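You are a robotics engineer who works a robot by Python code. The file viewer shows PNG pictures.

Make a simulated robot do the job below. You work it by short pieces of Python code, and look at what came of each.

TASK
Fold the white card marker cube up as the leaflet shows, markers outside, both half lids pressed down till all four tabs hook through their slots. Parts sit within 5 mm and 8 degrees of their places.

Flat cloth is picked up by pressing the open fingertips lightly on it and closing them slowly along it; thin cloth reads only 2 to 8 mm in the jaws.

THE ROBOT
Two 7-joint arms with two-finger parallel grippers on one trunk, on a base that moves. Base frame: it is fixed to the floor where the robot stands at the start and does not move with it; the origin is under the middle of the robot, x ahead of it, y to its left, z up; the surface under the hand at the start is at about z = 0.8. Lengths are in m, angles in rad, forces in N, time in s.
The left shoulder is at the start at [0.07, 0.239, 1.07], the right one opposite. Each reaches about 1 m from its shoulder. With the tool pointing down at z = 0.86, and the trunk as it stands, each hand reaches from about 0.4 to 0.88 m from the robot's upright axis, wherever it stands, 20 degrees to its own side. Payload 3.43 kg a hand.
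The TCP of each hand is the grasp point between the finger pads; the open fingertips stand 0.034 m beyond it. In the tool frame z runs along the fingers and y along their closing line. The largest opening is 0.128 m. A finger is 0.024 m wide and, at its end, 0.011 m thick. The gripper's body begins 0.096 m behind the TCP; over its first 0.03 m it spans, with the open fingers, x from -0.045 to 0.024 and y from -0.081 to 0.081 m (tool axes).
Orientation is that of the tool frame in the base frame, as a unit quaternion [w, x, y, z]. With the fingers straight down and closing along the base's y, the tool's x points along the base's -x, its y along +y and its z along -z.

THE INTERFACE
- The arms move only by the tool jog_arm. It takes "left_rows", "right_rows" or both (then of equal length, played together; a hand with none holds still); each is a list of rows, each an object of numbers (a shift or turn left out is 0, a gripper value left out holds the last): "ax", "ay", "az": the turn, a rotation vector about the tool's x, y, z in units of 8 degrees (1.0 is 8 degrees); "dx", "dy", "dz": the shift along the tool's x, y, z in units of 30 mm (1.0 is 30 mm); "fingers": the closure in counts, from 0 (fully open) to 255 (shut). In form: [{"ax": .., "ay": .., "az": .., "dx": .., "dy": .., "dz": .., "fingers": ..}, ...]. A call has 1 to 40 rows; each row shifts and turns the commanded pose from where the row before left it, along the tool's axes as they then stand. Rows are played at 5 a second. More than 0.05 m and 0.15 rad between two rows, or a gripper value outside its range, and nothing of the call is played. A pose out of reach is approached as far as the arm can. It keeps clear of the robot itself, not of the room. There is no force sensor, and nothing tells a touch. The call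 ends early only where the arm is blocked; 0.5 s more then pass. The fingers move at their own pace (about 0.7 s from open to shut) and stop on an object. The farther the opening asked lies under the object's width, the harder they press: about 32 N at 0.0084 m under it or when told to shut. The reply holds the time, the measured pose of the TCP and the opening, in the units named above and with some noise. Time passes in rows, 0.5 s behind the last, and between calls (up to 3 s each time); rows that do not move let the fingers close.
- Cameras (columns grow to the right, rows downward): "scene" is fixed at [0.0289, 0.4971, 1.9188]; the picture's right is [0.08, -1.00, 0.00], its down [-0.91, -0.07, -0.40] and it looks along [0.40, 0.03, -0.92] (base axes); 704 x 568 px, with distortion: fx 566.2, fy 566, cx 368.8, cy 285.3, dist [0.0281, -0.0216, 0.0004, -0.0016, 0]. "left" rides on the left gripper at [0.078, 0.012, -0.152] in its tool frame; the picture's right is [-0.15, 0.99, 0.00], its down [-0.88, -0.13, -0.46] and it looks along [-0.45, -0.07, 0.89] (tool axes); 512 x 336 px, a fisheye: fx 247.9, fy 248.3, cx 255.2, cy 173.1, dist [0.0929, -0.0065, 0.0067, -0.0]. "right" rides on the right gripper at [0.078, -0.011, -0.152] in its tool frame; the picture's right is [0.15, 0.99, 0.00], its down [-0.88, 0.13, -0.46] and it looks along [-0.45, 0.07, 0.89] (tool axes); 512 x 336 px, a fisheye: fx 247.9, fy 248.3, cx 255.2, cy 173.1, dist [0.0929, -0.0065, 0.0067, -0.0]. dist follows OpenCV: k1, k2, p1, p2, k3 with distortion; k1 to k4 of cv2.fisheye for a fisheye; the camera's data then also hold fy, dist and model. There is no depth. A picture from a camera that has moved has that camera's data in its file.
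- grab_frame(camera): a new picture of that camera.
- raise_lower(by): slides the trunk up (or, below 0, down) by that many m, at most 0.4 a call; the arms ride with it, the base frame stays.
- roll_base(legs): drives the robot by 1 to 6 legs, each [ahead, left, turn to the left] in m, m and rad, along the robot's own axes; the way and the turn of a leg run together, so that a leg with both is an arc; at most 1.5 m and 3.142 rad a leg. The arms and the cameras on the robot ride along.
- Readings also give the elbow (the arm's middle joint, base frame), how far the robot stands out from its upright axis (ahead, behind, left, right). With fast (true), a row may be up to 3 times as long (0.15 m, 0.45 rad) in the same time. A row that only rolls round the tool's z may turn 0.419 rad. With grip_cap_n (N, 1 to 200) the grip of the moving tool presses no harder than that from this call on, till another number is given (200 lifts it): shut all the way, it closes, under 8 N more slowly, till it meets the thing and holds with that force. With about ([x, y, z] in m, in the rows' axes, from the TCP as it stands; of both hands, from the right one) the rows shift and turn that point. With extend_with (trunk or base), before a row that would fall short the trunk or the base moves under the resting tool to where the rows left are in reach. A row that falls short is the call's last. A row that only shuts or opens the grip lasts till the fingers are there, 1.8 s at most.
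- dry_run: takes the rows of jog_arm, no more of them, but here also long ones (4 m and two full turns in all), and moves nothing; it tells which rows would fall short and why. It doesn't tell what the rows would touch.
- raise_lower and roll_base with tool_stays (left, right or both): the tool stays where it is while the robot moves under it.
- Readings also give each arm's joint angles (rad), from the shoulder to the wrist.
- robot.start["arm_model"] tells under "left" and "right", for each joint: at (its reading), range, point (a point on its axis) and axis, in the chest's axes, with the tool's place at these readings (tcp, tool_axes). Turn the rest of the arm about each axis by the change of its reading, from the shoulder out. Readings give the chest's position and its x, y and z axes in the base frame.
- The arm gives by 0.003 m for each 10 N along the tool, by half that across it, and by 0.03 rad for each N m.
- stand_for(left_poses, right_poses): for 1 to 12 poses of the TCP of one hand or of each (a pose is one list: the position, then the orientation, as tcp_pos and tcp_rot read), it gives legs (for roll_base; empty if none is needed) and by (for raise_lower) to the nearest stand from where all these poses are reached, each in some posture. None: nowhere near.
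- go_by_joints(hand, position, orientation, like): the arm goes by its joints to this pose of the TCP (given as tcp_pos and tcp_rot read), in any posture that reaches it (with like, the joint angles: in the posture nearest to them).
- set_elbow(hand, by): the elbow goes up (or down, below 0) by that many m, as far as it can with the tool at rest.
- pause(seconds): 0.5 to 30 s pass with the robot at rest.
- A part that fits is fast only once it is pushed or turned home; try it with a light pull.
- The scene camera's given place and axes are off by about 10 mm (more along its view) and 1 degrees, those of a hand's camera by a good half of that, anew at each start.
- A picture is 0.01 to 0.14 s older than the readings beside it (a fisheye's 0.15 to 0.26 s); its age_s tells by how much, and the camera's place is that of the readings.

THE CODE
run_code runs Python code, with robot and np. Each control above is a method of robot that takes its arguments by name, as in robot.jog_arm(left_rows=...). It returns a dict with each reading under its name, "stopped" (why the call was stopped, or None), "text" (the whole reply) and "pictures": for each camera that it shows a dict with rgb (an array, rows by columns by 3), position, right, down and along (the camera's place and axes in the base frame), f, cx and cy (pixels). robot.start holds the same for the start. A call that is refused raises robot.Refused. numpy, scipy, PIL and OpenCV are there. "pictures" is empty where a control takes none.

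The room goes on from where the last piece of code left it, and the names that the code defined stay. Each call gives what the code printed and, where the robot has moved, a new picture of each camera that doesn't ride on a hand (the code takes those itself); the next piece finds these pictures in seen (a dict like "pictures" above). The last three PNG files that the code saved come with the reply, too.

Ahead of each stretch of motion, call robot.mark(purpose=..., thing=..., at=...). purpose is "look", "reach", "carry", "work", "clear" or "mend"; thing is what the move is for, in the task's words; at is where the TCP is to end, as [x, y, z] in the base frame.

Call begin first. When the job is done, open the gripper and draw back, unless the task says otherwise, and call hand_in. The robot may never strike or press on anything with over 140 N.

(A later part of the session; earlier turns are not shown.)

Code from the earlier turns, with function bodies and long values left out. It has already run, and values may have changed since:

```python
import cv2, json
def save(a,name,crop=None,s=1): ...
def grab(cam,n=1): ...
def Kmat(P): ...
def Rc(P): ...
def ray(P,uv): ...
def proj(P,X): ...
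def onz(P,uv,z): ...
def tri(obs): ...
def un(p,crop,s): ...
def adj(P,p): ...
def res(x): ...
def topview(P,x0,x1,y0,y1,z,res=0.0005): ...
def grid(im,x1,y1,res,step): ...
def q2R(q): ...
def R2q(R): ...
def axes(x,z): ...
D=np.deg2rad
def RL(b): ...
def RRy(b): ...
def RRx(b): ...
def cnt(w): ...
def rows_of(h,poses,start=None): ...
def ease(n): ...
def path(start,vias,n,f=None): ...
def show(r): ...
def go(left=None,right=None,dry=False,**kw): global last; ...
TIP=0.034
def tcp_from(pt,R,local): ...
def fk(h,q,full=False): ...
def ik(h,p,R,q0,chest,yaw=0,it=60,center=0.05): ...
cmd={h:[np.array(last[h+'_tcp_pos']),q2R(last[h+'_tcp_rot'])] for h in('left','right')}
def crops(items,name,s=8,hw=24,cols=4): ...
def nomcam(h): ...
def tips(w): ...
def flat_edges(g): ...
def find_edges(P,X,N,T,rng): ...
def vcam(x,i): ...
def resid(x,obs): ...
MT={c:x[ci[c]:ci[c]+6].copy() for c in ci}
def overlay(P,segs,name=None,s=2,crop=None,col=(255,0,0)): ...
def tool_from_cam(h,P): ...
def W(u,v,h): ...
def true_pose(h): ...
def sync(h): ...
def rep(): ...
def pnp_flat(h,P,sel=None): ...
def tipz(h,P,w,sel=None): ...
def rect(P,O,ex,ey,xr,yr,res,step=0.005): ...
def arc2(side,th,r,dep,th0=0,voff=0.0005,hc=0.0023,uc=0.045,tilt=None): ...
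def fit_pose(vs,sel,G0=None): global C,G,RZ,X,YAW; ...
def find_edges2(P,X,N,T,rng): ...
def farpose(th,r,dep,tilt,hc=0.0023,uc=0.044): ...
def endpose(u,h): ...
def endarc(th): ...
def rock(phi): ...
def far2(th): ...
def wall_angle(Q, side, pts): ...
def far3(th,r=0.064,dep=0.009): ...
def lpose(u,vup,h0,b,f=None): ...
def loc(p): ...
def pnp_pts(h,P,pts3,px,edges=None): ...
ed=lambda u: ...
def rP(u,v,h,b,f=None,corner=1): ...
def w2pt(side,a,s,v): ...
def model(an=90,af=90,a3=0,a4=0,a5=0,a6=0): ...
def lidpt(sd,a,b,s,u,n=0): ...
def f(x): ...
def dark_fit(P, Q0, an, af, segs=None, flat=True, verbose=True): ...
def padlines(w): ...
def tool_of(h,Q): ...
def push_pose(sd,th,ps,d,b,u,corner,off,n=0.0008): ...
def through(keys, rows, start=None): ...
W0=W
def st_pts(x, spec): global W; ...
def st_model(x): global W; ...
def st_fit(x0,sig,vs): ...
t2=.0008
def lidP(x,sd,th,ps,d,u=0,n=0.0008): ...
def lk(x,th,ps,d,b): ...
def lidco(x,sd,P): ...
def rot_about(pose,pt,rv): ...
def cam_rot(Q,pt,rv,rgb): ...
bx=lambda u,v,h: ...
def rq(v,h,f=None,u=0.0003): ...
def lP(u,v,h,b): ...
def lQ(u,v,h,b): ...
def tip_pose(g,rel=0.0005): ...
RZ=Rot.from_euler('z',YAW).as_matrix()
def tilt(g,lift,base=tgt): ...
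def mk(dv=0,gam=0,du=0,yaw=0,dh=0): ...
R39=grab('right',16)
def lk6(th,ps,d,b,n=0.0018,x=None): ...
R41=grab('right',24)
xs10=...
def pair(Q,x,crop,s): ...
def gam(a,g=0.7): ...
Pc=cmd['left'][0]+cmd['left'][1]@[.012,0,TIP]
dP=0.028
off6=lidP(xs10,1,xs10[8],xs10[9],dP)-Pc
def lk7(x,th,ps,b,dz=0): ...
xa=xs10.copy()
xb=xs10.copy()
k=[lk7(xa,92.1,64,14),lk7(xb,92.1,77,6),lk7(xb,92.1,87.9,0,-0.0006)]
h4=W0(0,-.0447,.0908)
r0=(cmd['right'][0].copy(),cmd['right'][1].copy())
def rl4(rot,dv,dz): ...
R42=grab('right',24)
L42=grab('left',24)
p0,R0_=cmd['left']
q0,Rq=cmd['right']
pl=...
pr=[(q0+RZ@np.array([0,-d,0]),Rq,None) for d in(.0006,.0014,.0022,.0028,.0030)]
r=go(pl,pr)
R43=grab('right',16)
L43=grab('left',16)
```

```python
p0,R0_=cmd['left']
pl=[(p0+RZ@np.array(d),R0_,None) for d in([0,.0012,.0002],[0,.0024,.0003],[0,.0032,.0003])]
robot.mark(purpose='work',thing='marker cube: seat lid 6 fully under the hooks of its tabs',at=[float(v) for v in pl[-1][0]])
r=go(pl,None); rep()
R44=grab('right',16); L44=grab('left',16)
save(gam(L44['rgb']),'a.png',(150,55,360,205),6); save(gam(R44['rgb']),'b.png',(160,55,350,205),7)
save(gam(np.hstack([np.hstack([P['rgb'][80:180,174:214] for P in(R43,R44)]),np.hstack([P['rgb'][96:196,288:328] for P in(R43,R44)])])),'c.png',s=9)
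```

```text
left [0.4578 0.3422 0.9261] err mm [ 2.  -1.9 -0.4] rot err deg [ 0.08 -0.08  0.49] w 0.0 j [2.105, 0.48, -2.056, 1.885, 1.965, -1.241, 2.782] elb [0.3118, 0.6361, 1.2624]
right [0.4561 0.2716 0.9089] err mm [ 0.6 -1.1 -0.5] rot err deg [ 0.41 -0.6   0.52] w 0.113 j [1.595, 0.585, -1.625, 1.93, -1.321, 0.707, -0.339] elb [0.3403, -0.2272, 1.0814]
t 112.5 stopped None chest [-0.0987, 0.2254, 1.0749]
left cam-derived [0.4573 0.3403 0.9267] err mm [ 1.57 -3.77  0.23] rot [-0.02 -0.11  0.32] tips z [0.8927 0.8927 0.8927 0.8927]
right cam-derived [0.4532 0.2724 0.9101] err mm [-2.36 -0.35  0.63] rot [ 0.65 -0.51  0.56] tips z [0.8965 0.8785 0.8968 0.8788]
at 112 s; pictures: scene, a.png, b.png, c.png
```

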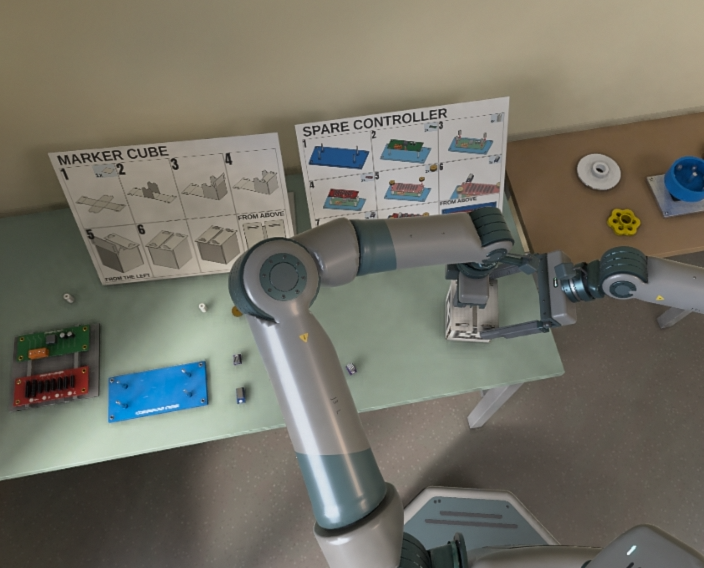

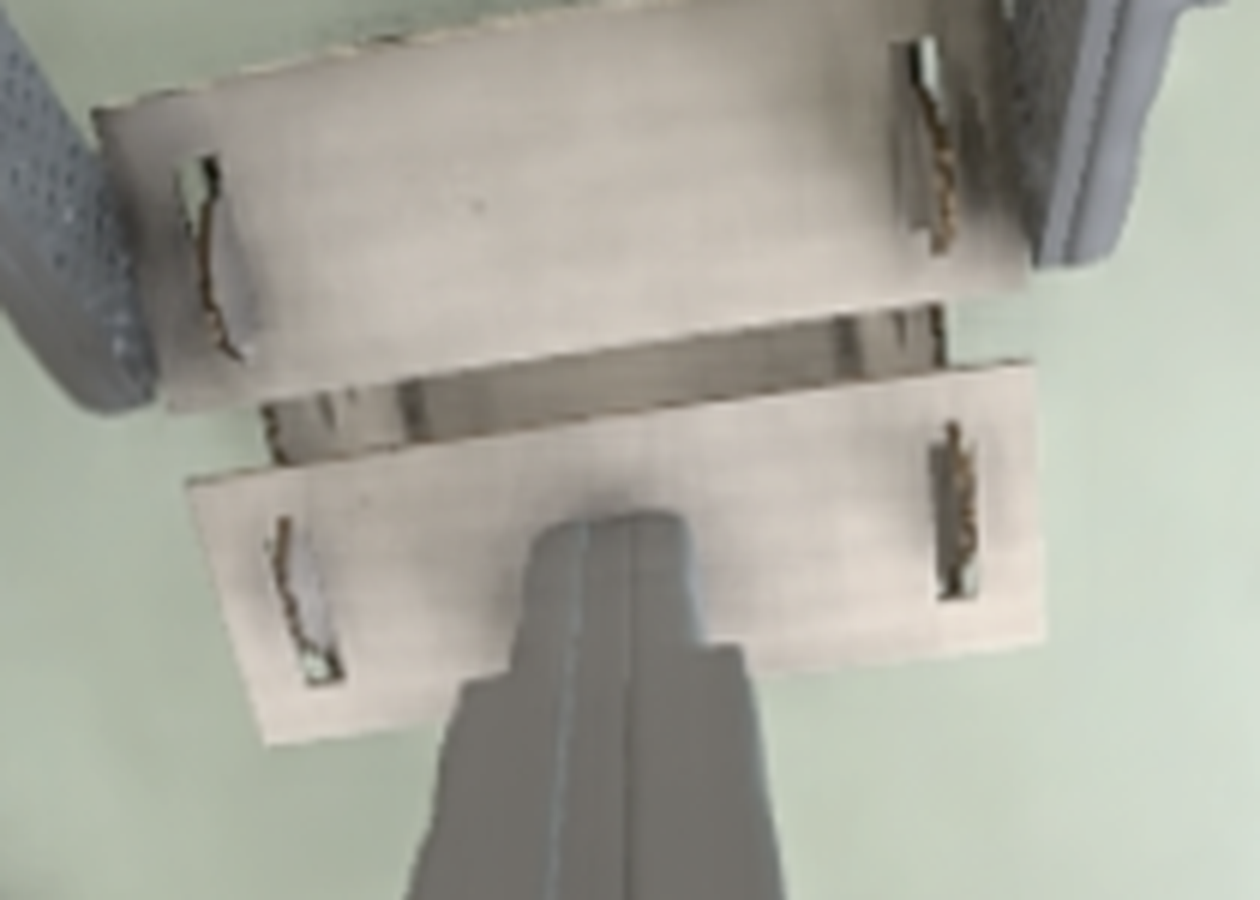

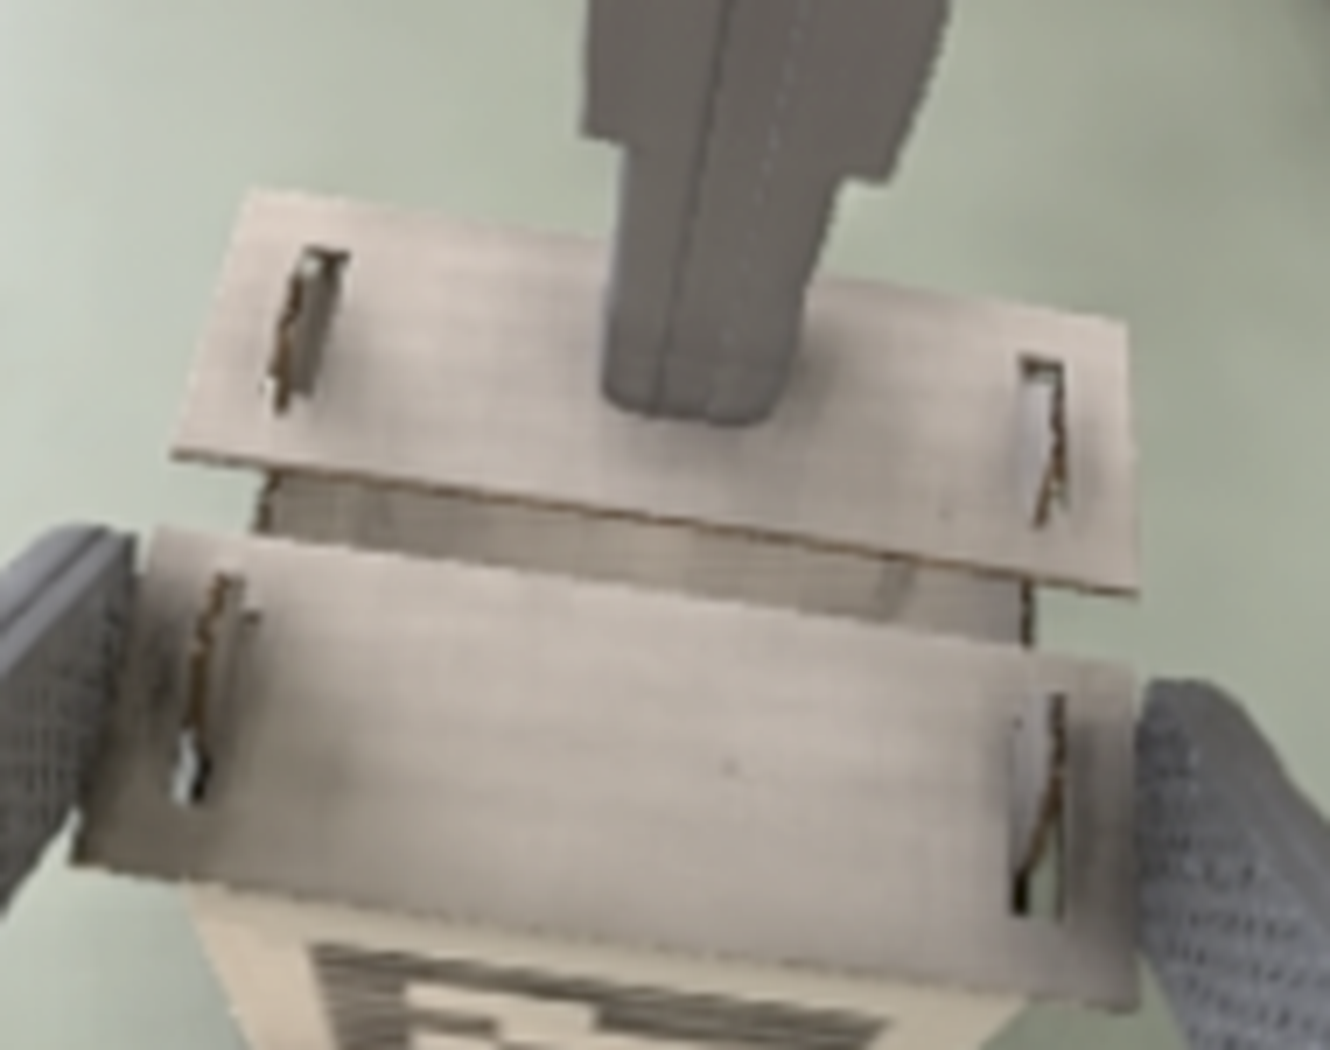

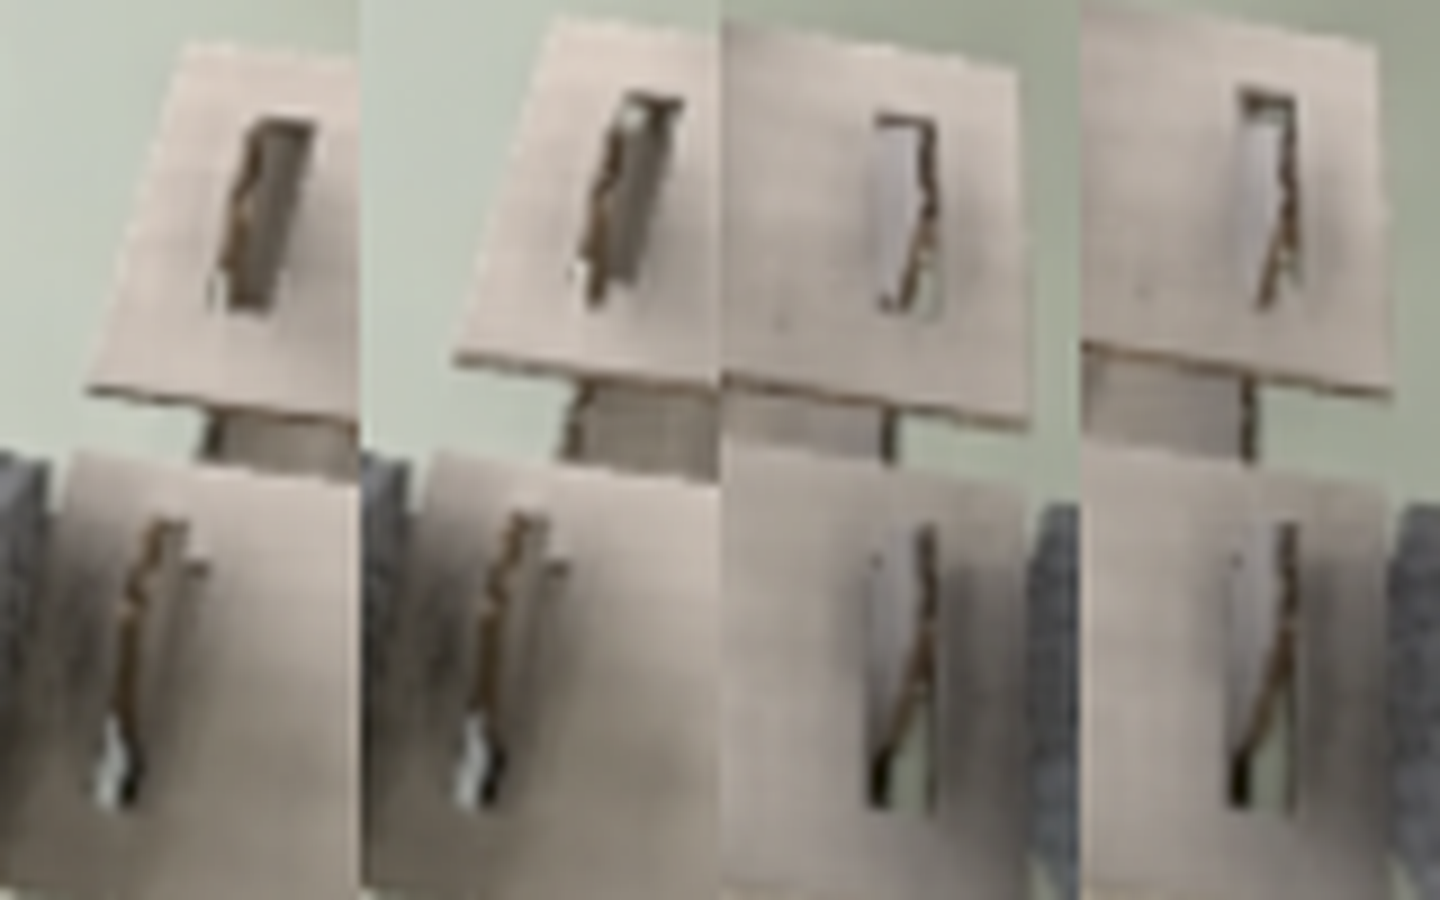

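```python
p0,R0_=cmd['left']; q0,Rq=cmd['right']
Rm=RZ@RL(8)
pl=through([(p0+[0,0,.006],R0_),(p0+[0,0.012,.04],Rm),lP(0,.085,.185,28)],[2,3,6],cmd['left'])
pl=[(p,R,0 if i>=5 else None) for i,(p,R,_) in enumerate(pl)]
back=-Rq[:,2]
pr=[(q0,Rq,0)]*3+[(p,R,0) for p,R,_ in path((q0,Rq),[(q0+0.04*back,Rq),(q0+0.105*back+[0,0,.012],Rq)],8)]
r=go(pl,pr,dry=True)
if 'short' not in r['text']:
    robot.mark(purpose='clear',thing='marker cube: let go and draw both hands back',at=[float(v) for v in pl[-1][0]])
    r=go(pl,pr); rep()
    R45=grab('right',16); L45=grab('left',16); S45=grab('scene',12)
    def around(P,cam,w,h):
        c=proj(P,np.array([W(0,0,.07)]))[0].astype(int); return (c[0]-w,c[1]-h,c[0]+w,c[1]+h)
    cl,cr,cs=around(L45,'left',75,65),around(R45,'right',75,65),around(S45,'scene',55,50); print(cl,cr,cs)
    save(gam(L45['rgb']),'a.png',cl,8); save(gam(R45['rgb']),'b.png',cr,8); save(gam(S45['rgb']),'c.png',cs,9)
```

```text
every row is in reach
left [0.4576 0.4274 1.01  ] err mm [ 0.5 -0.   0.9] rot err deg [ 0.18 -0.22  0.28] w 0.1279 j [2.084, 0.913, -1.887, 1.868, 2.204, -1.201, 2.405] elb [0.2226, 0.7823, 1.2083]
right [0.4546 0.1948 0.9894] err mm [ 0.2  0.1 -2.3] rot err deg [ 0.41 -0.55  0.01] w 0.128 j [1.669, 0.754, -1.501, 1.96, -1.129, 0.88, -0.445] elb [0.2984, -0.2825, 1.1107]
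t 115.9 stopped None chest [-0.0987, 0.2261, 1.0759]
left cam-derived [0.4556 0.4271 1.011 ] err mm [-1.56 -0.38  1.95] rot [ 0.22 -0.19  0.04] tips z [0.9868 0.9756 0.9863 0.9752]
right cam-derived [0.4543 0.1936 0.9919] err mm [-0.02 -1.1   0.22] rot [ 0.7 -0.5 -0. ] tips z [0.9784 0.9603 0.9787 0.9606]
(np.int64(176), np.int64(24), np.int64(326), np.int64(154)) (np.int64(177), np.int64(55), np.int64(327), np.int64(185)) (np.int64(420), np.int64(257), np.int64(530), np.int64(357))
at 116 s; pictures: scene, a.png, b.png, c.png
```

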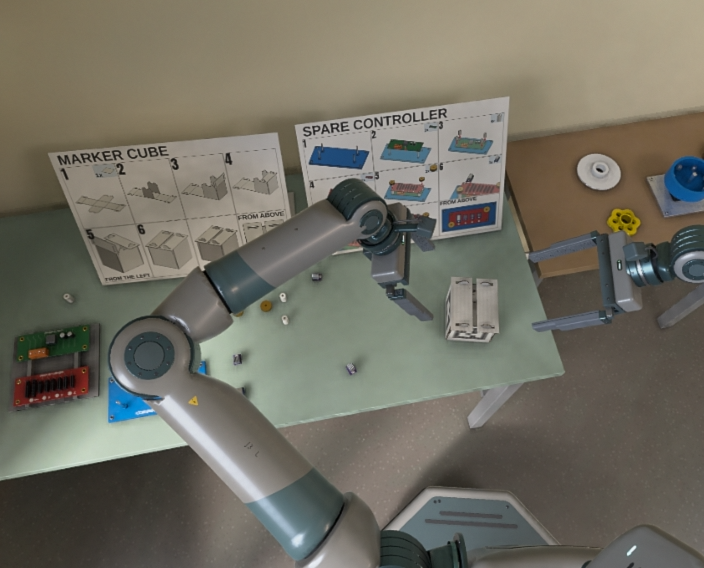

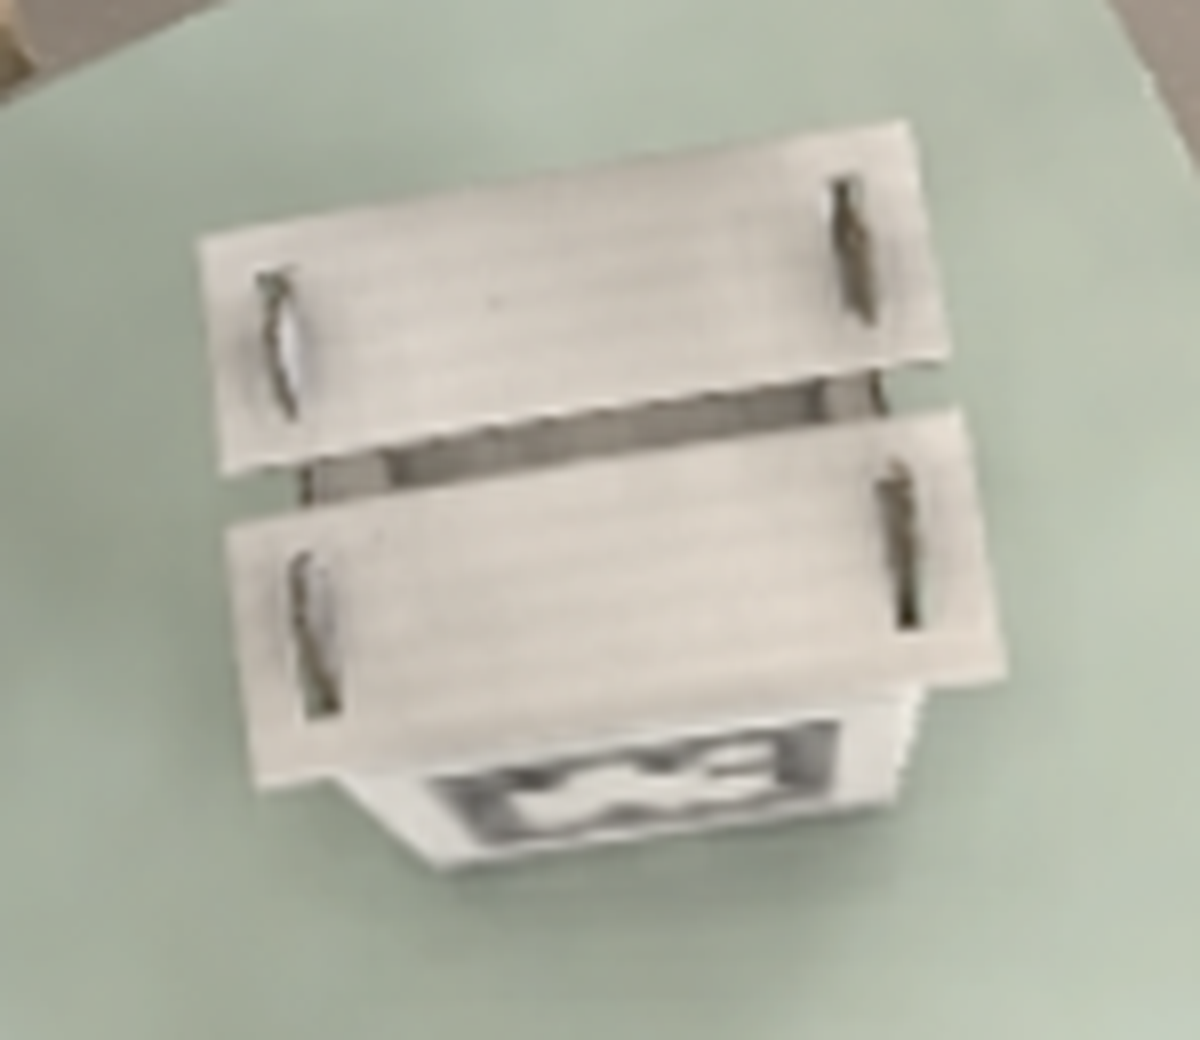

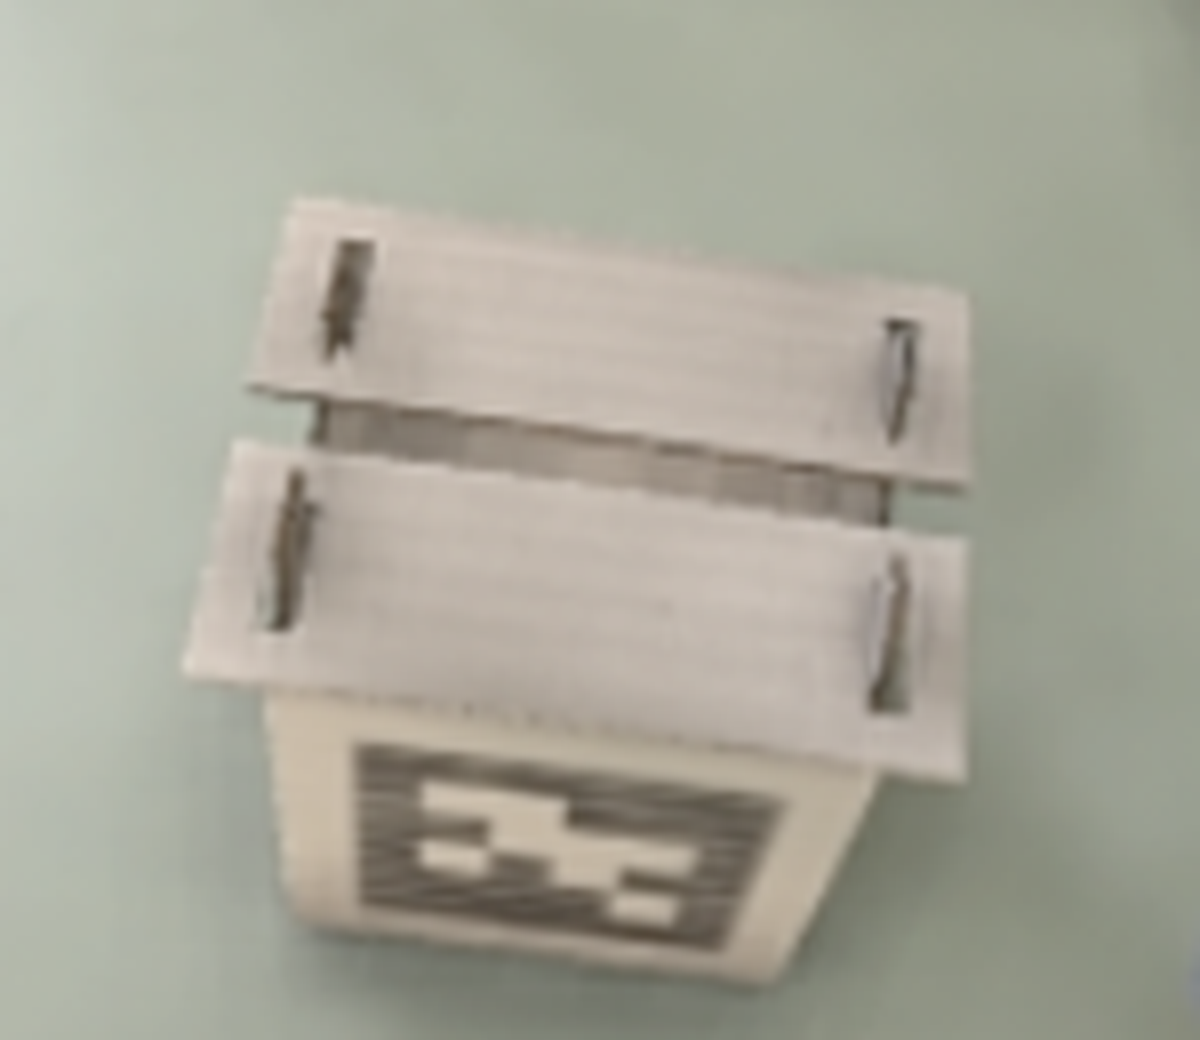

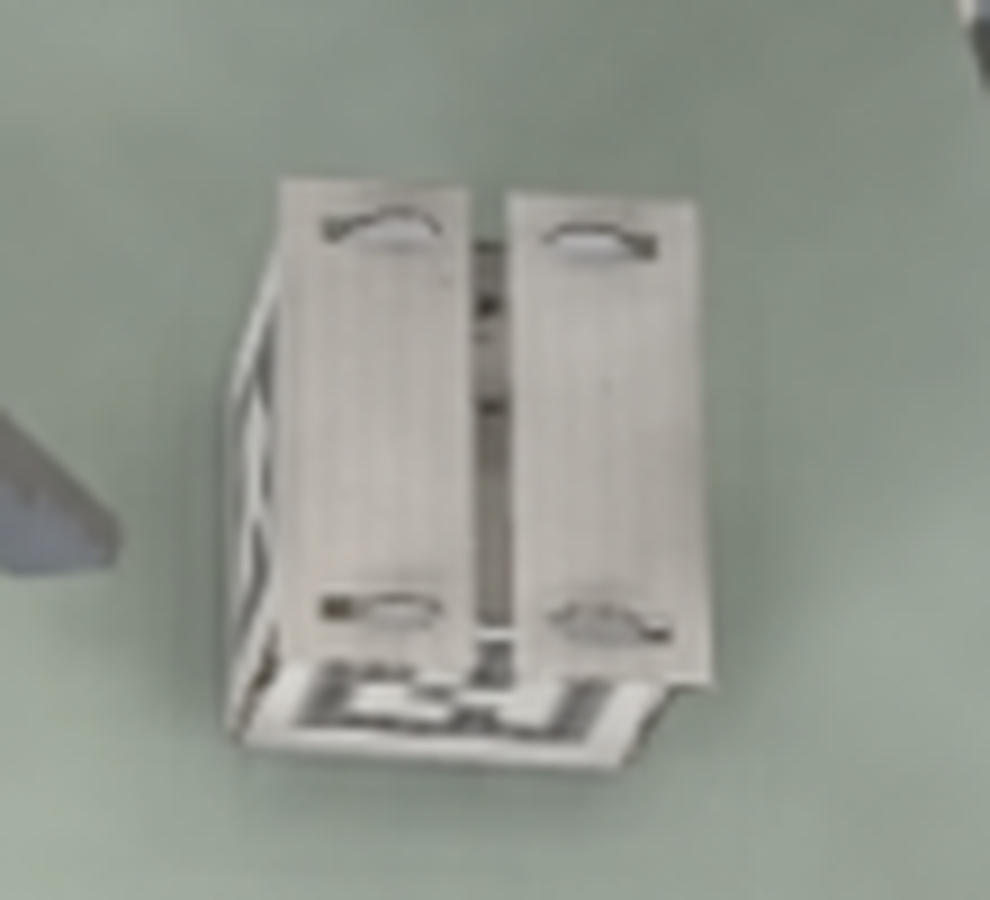

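```python
r=robot.pause(seconds=3)
R46=grab('right',12); L46=grab('left',12); S46=grab('scene',12)
for a,b,c in((R45,R46,cr),(L45,L46,cl)):
    g=lambda P: cv2.cvtColor(P['rgb'][c[1]:c[3],c[0]:c[2]],cv2.COLOR_RGB2GRAY).astype(np.float32)
    print('change after pause',np.abs(g(a)-g(b)).mean(),np.abs(g(a)-g(b)).max(),cv2.phaseCorrelate(g(a),g(b))[0])
rs=[(('l',1,0,-.0566,t2),(294,198)),(('l',1,0,.0566,t2),(968,293)),(('l',1,.0412,-.0566,0),(246,387)),(('l',1,.0412,.0566,0),(970,488)),
    (('l',-1,.0412,-.0566,t2),(233,438)),(('l',-1,.0412,.0566,t2),(968,540)),(('l',-1,0,-.0566,0),(182,674)),(('l',-1,0,.0566,0),(967,778)),
    (('w',-1,0,-.0447),(293,922)),(('w',1,0,-.0447),(775,982)),(('w',-1,.088,0),(318,420)),(('w',1,.088,0),(887,503)),(('w',-1,.0915,.0112),(332,358)),(('w',1,.0915,.0112),(895,441))]
ls=[(('l',-1,0,.0566,t2),(198,240)),(('l',-1,0,-.0566,t2),(908,120)),(('l',-1,.0412,.0566,0),(222,475)),(('l',-1,.0412,-.0566,0),(950,358)),
    (('l',1,.0412,.0566,t2),(227,528)),(('l',1,.0412,-.0566,t2),(961,408)),(('l',1,0,.0566,0),(257,791)),(('l',1,0,-.0566,0),(1007,677)),
    (('w',1,0,.0447),(440,868)),(('w',-1,0,.0447),(893,801)),(('w',1,.088,0),(305,487)),(('w',-1,.088,0),(879,392)),(('w',1,.0915,-.0112),(292,418)),(('w',-1,.0915,-.0112),(871,322))]
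y=np.array([-.005,0,0,0,90,90,89.3,88.5,89.3,88.5])
xf,Qff=st_fit(y,np.array([.01,.2,.005,3,3,3,3,5,3,5]),[(adj(R45,MT['right']),[a for a,b in rs],np.array([un(b,cr,8) for a,b in rs])),(adj(L45,MT['left']),[a for a,b in ls],np.array([un(b,cl,8) for a,b in ls]))])
overlay(dict(Qff[0],rgb=gam(R46['rgb'])),st_model(xf),'a.png',7,tuple(int(v) for v in cr))
S0=robot.start['pictures']['scene']['rgb']
save(S0,'b.png',(45,128,300,292),5); save(np.vstack([S0[130:490],S46['rgb'][130:490]]),'c.png',s=1.7)
```

```text
change after pause 3.6775384 86.0 (-0.08405845759087072, 1.38548378670842)
change after pause 2.3580513 53.0 (-0.008391688705245315, 0.4873799904821965)
dv,gam,du,yaw,an,af,a3,a4,a5,a6 [-0.0041  0.0401 -0.0006  0.4934 89.9045 90.3339 89.2421 90.3256 89.3611 88.3125] cost 11.302447505668272
[[-0.001   0.0024  0.0012 -0.001  -0.0008 -0.0001]
 [-0.0005  0.0009  0.0003 -0.0004 -0.0004 -0.0003]]
at 119 s; pictures: scene, a.png, b.png, c.png
```

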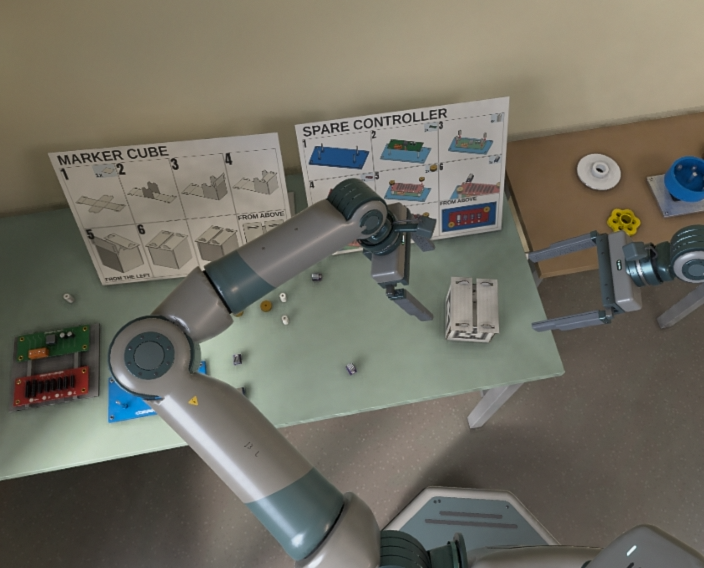

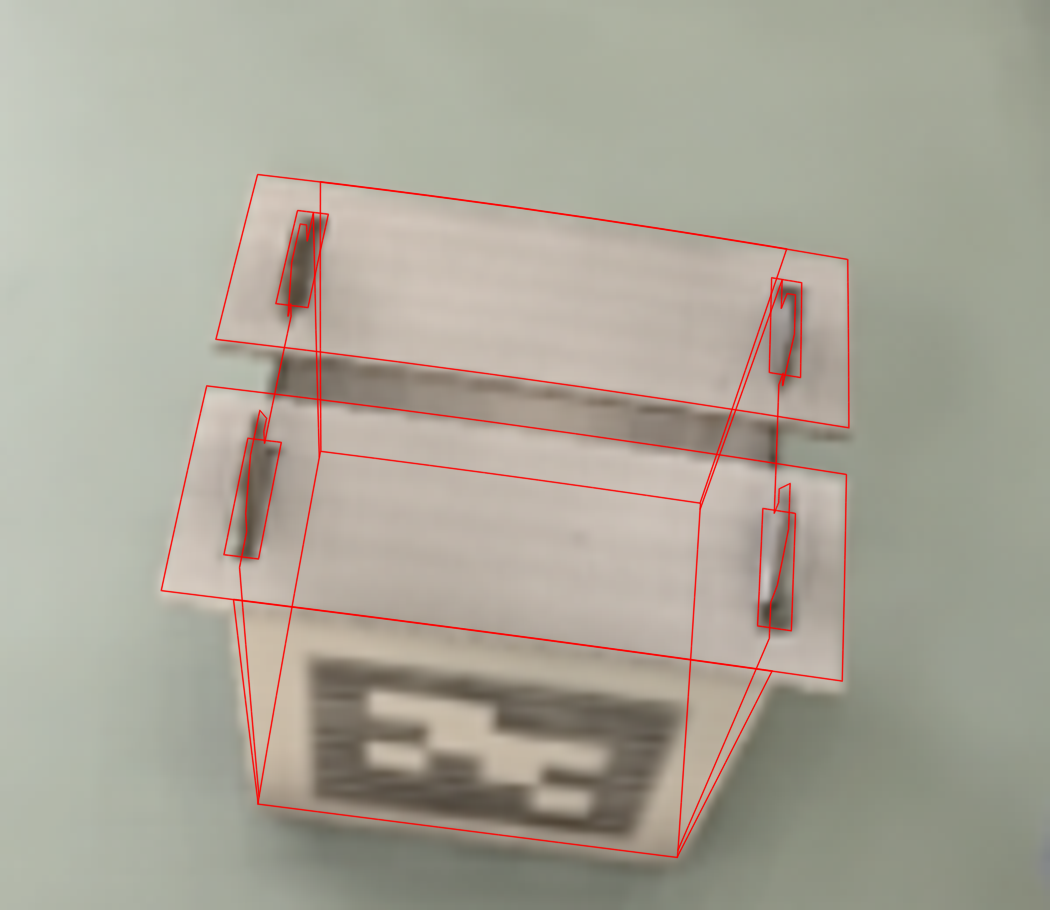

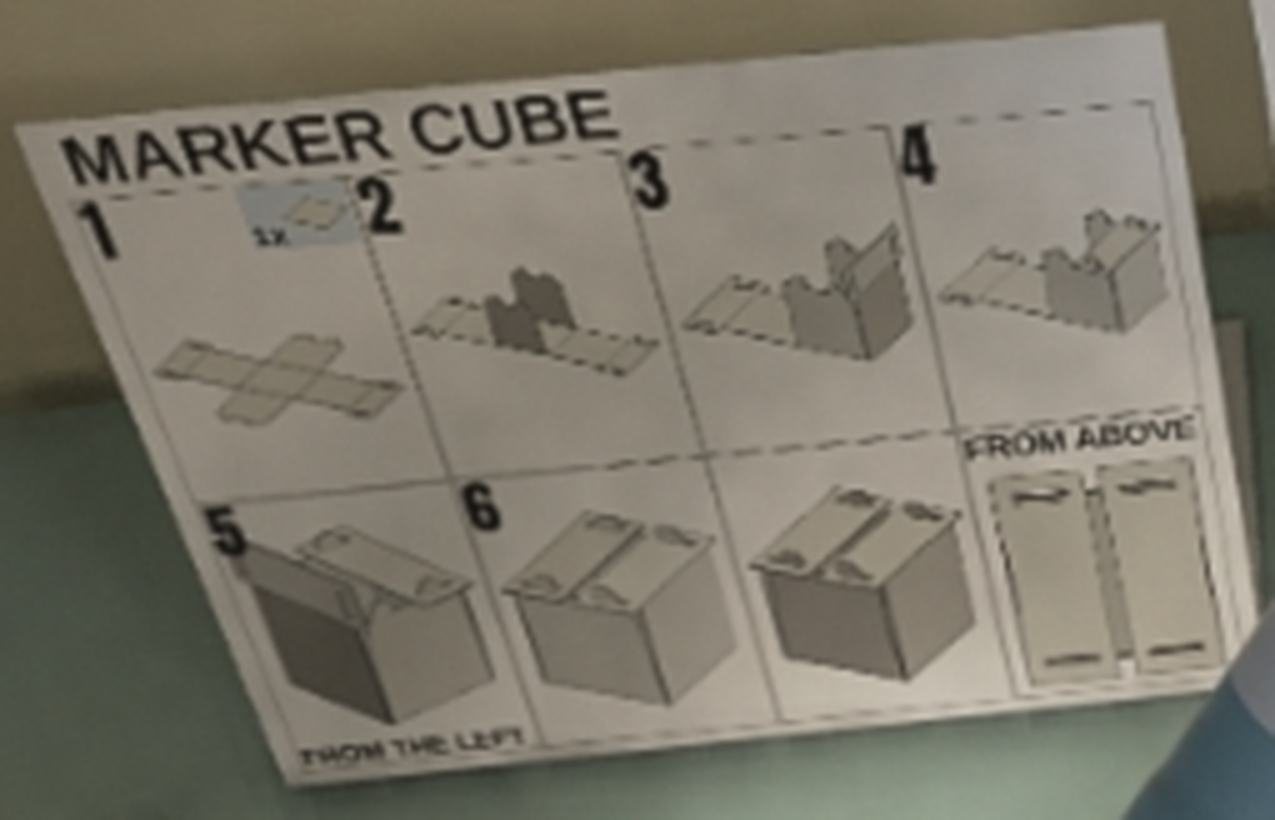

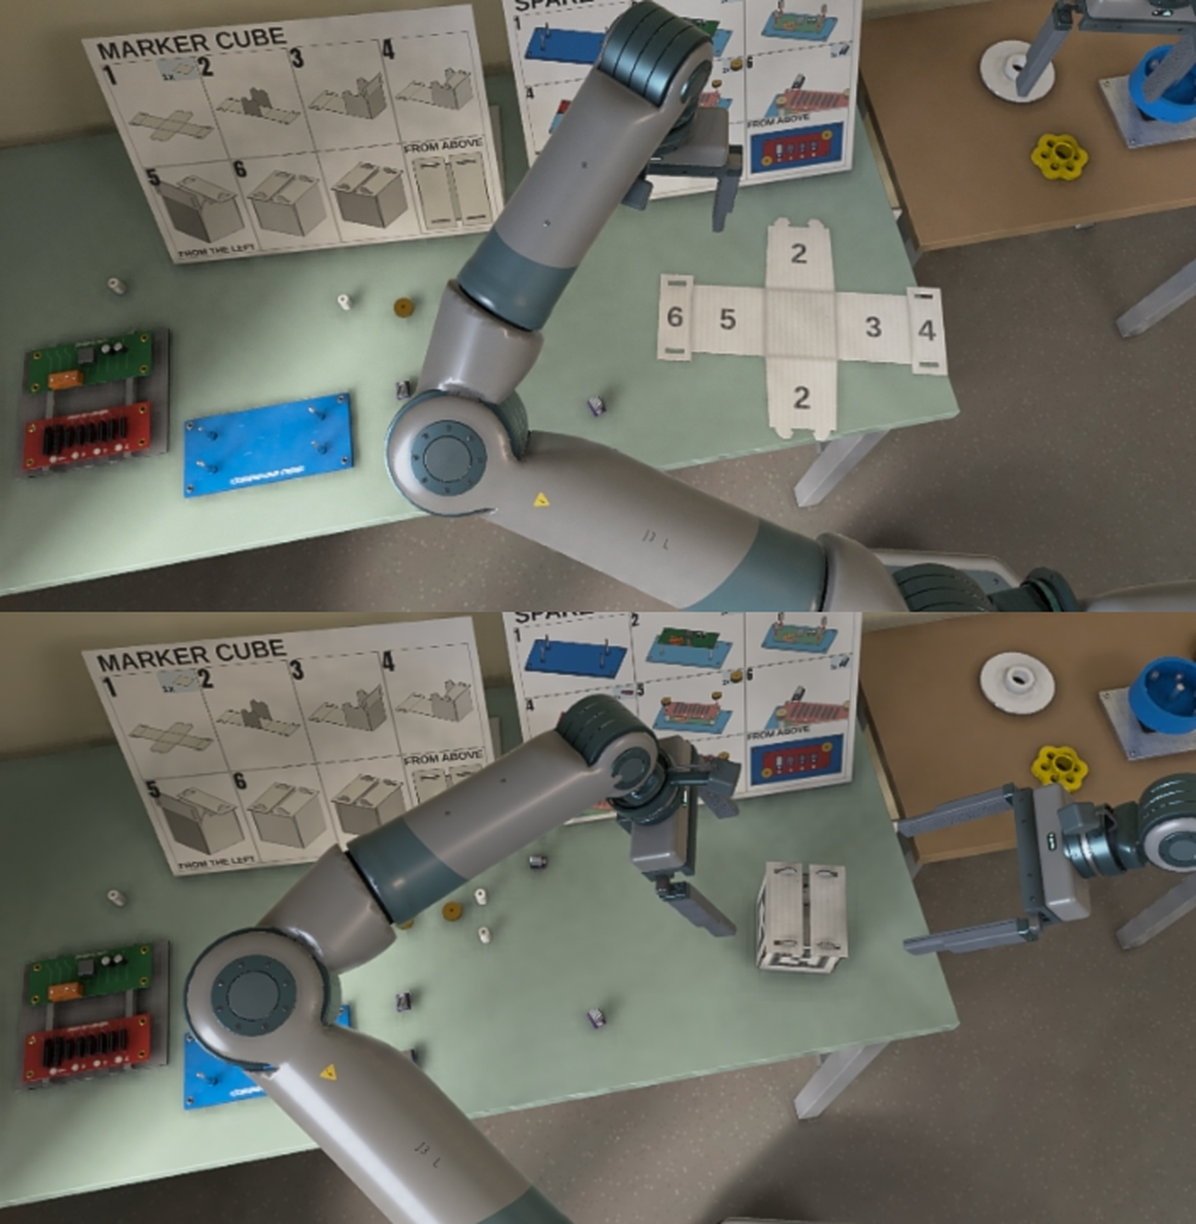

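Request:
hand_in()

```text
Handed in.
```

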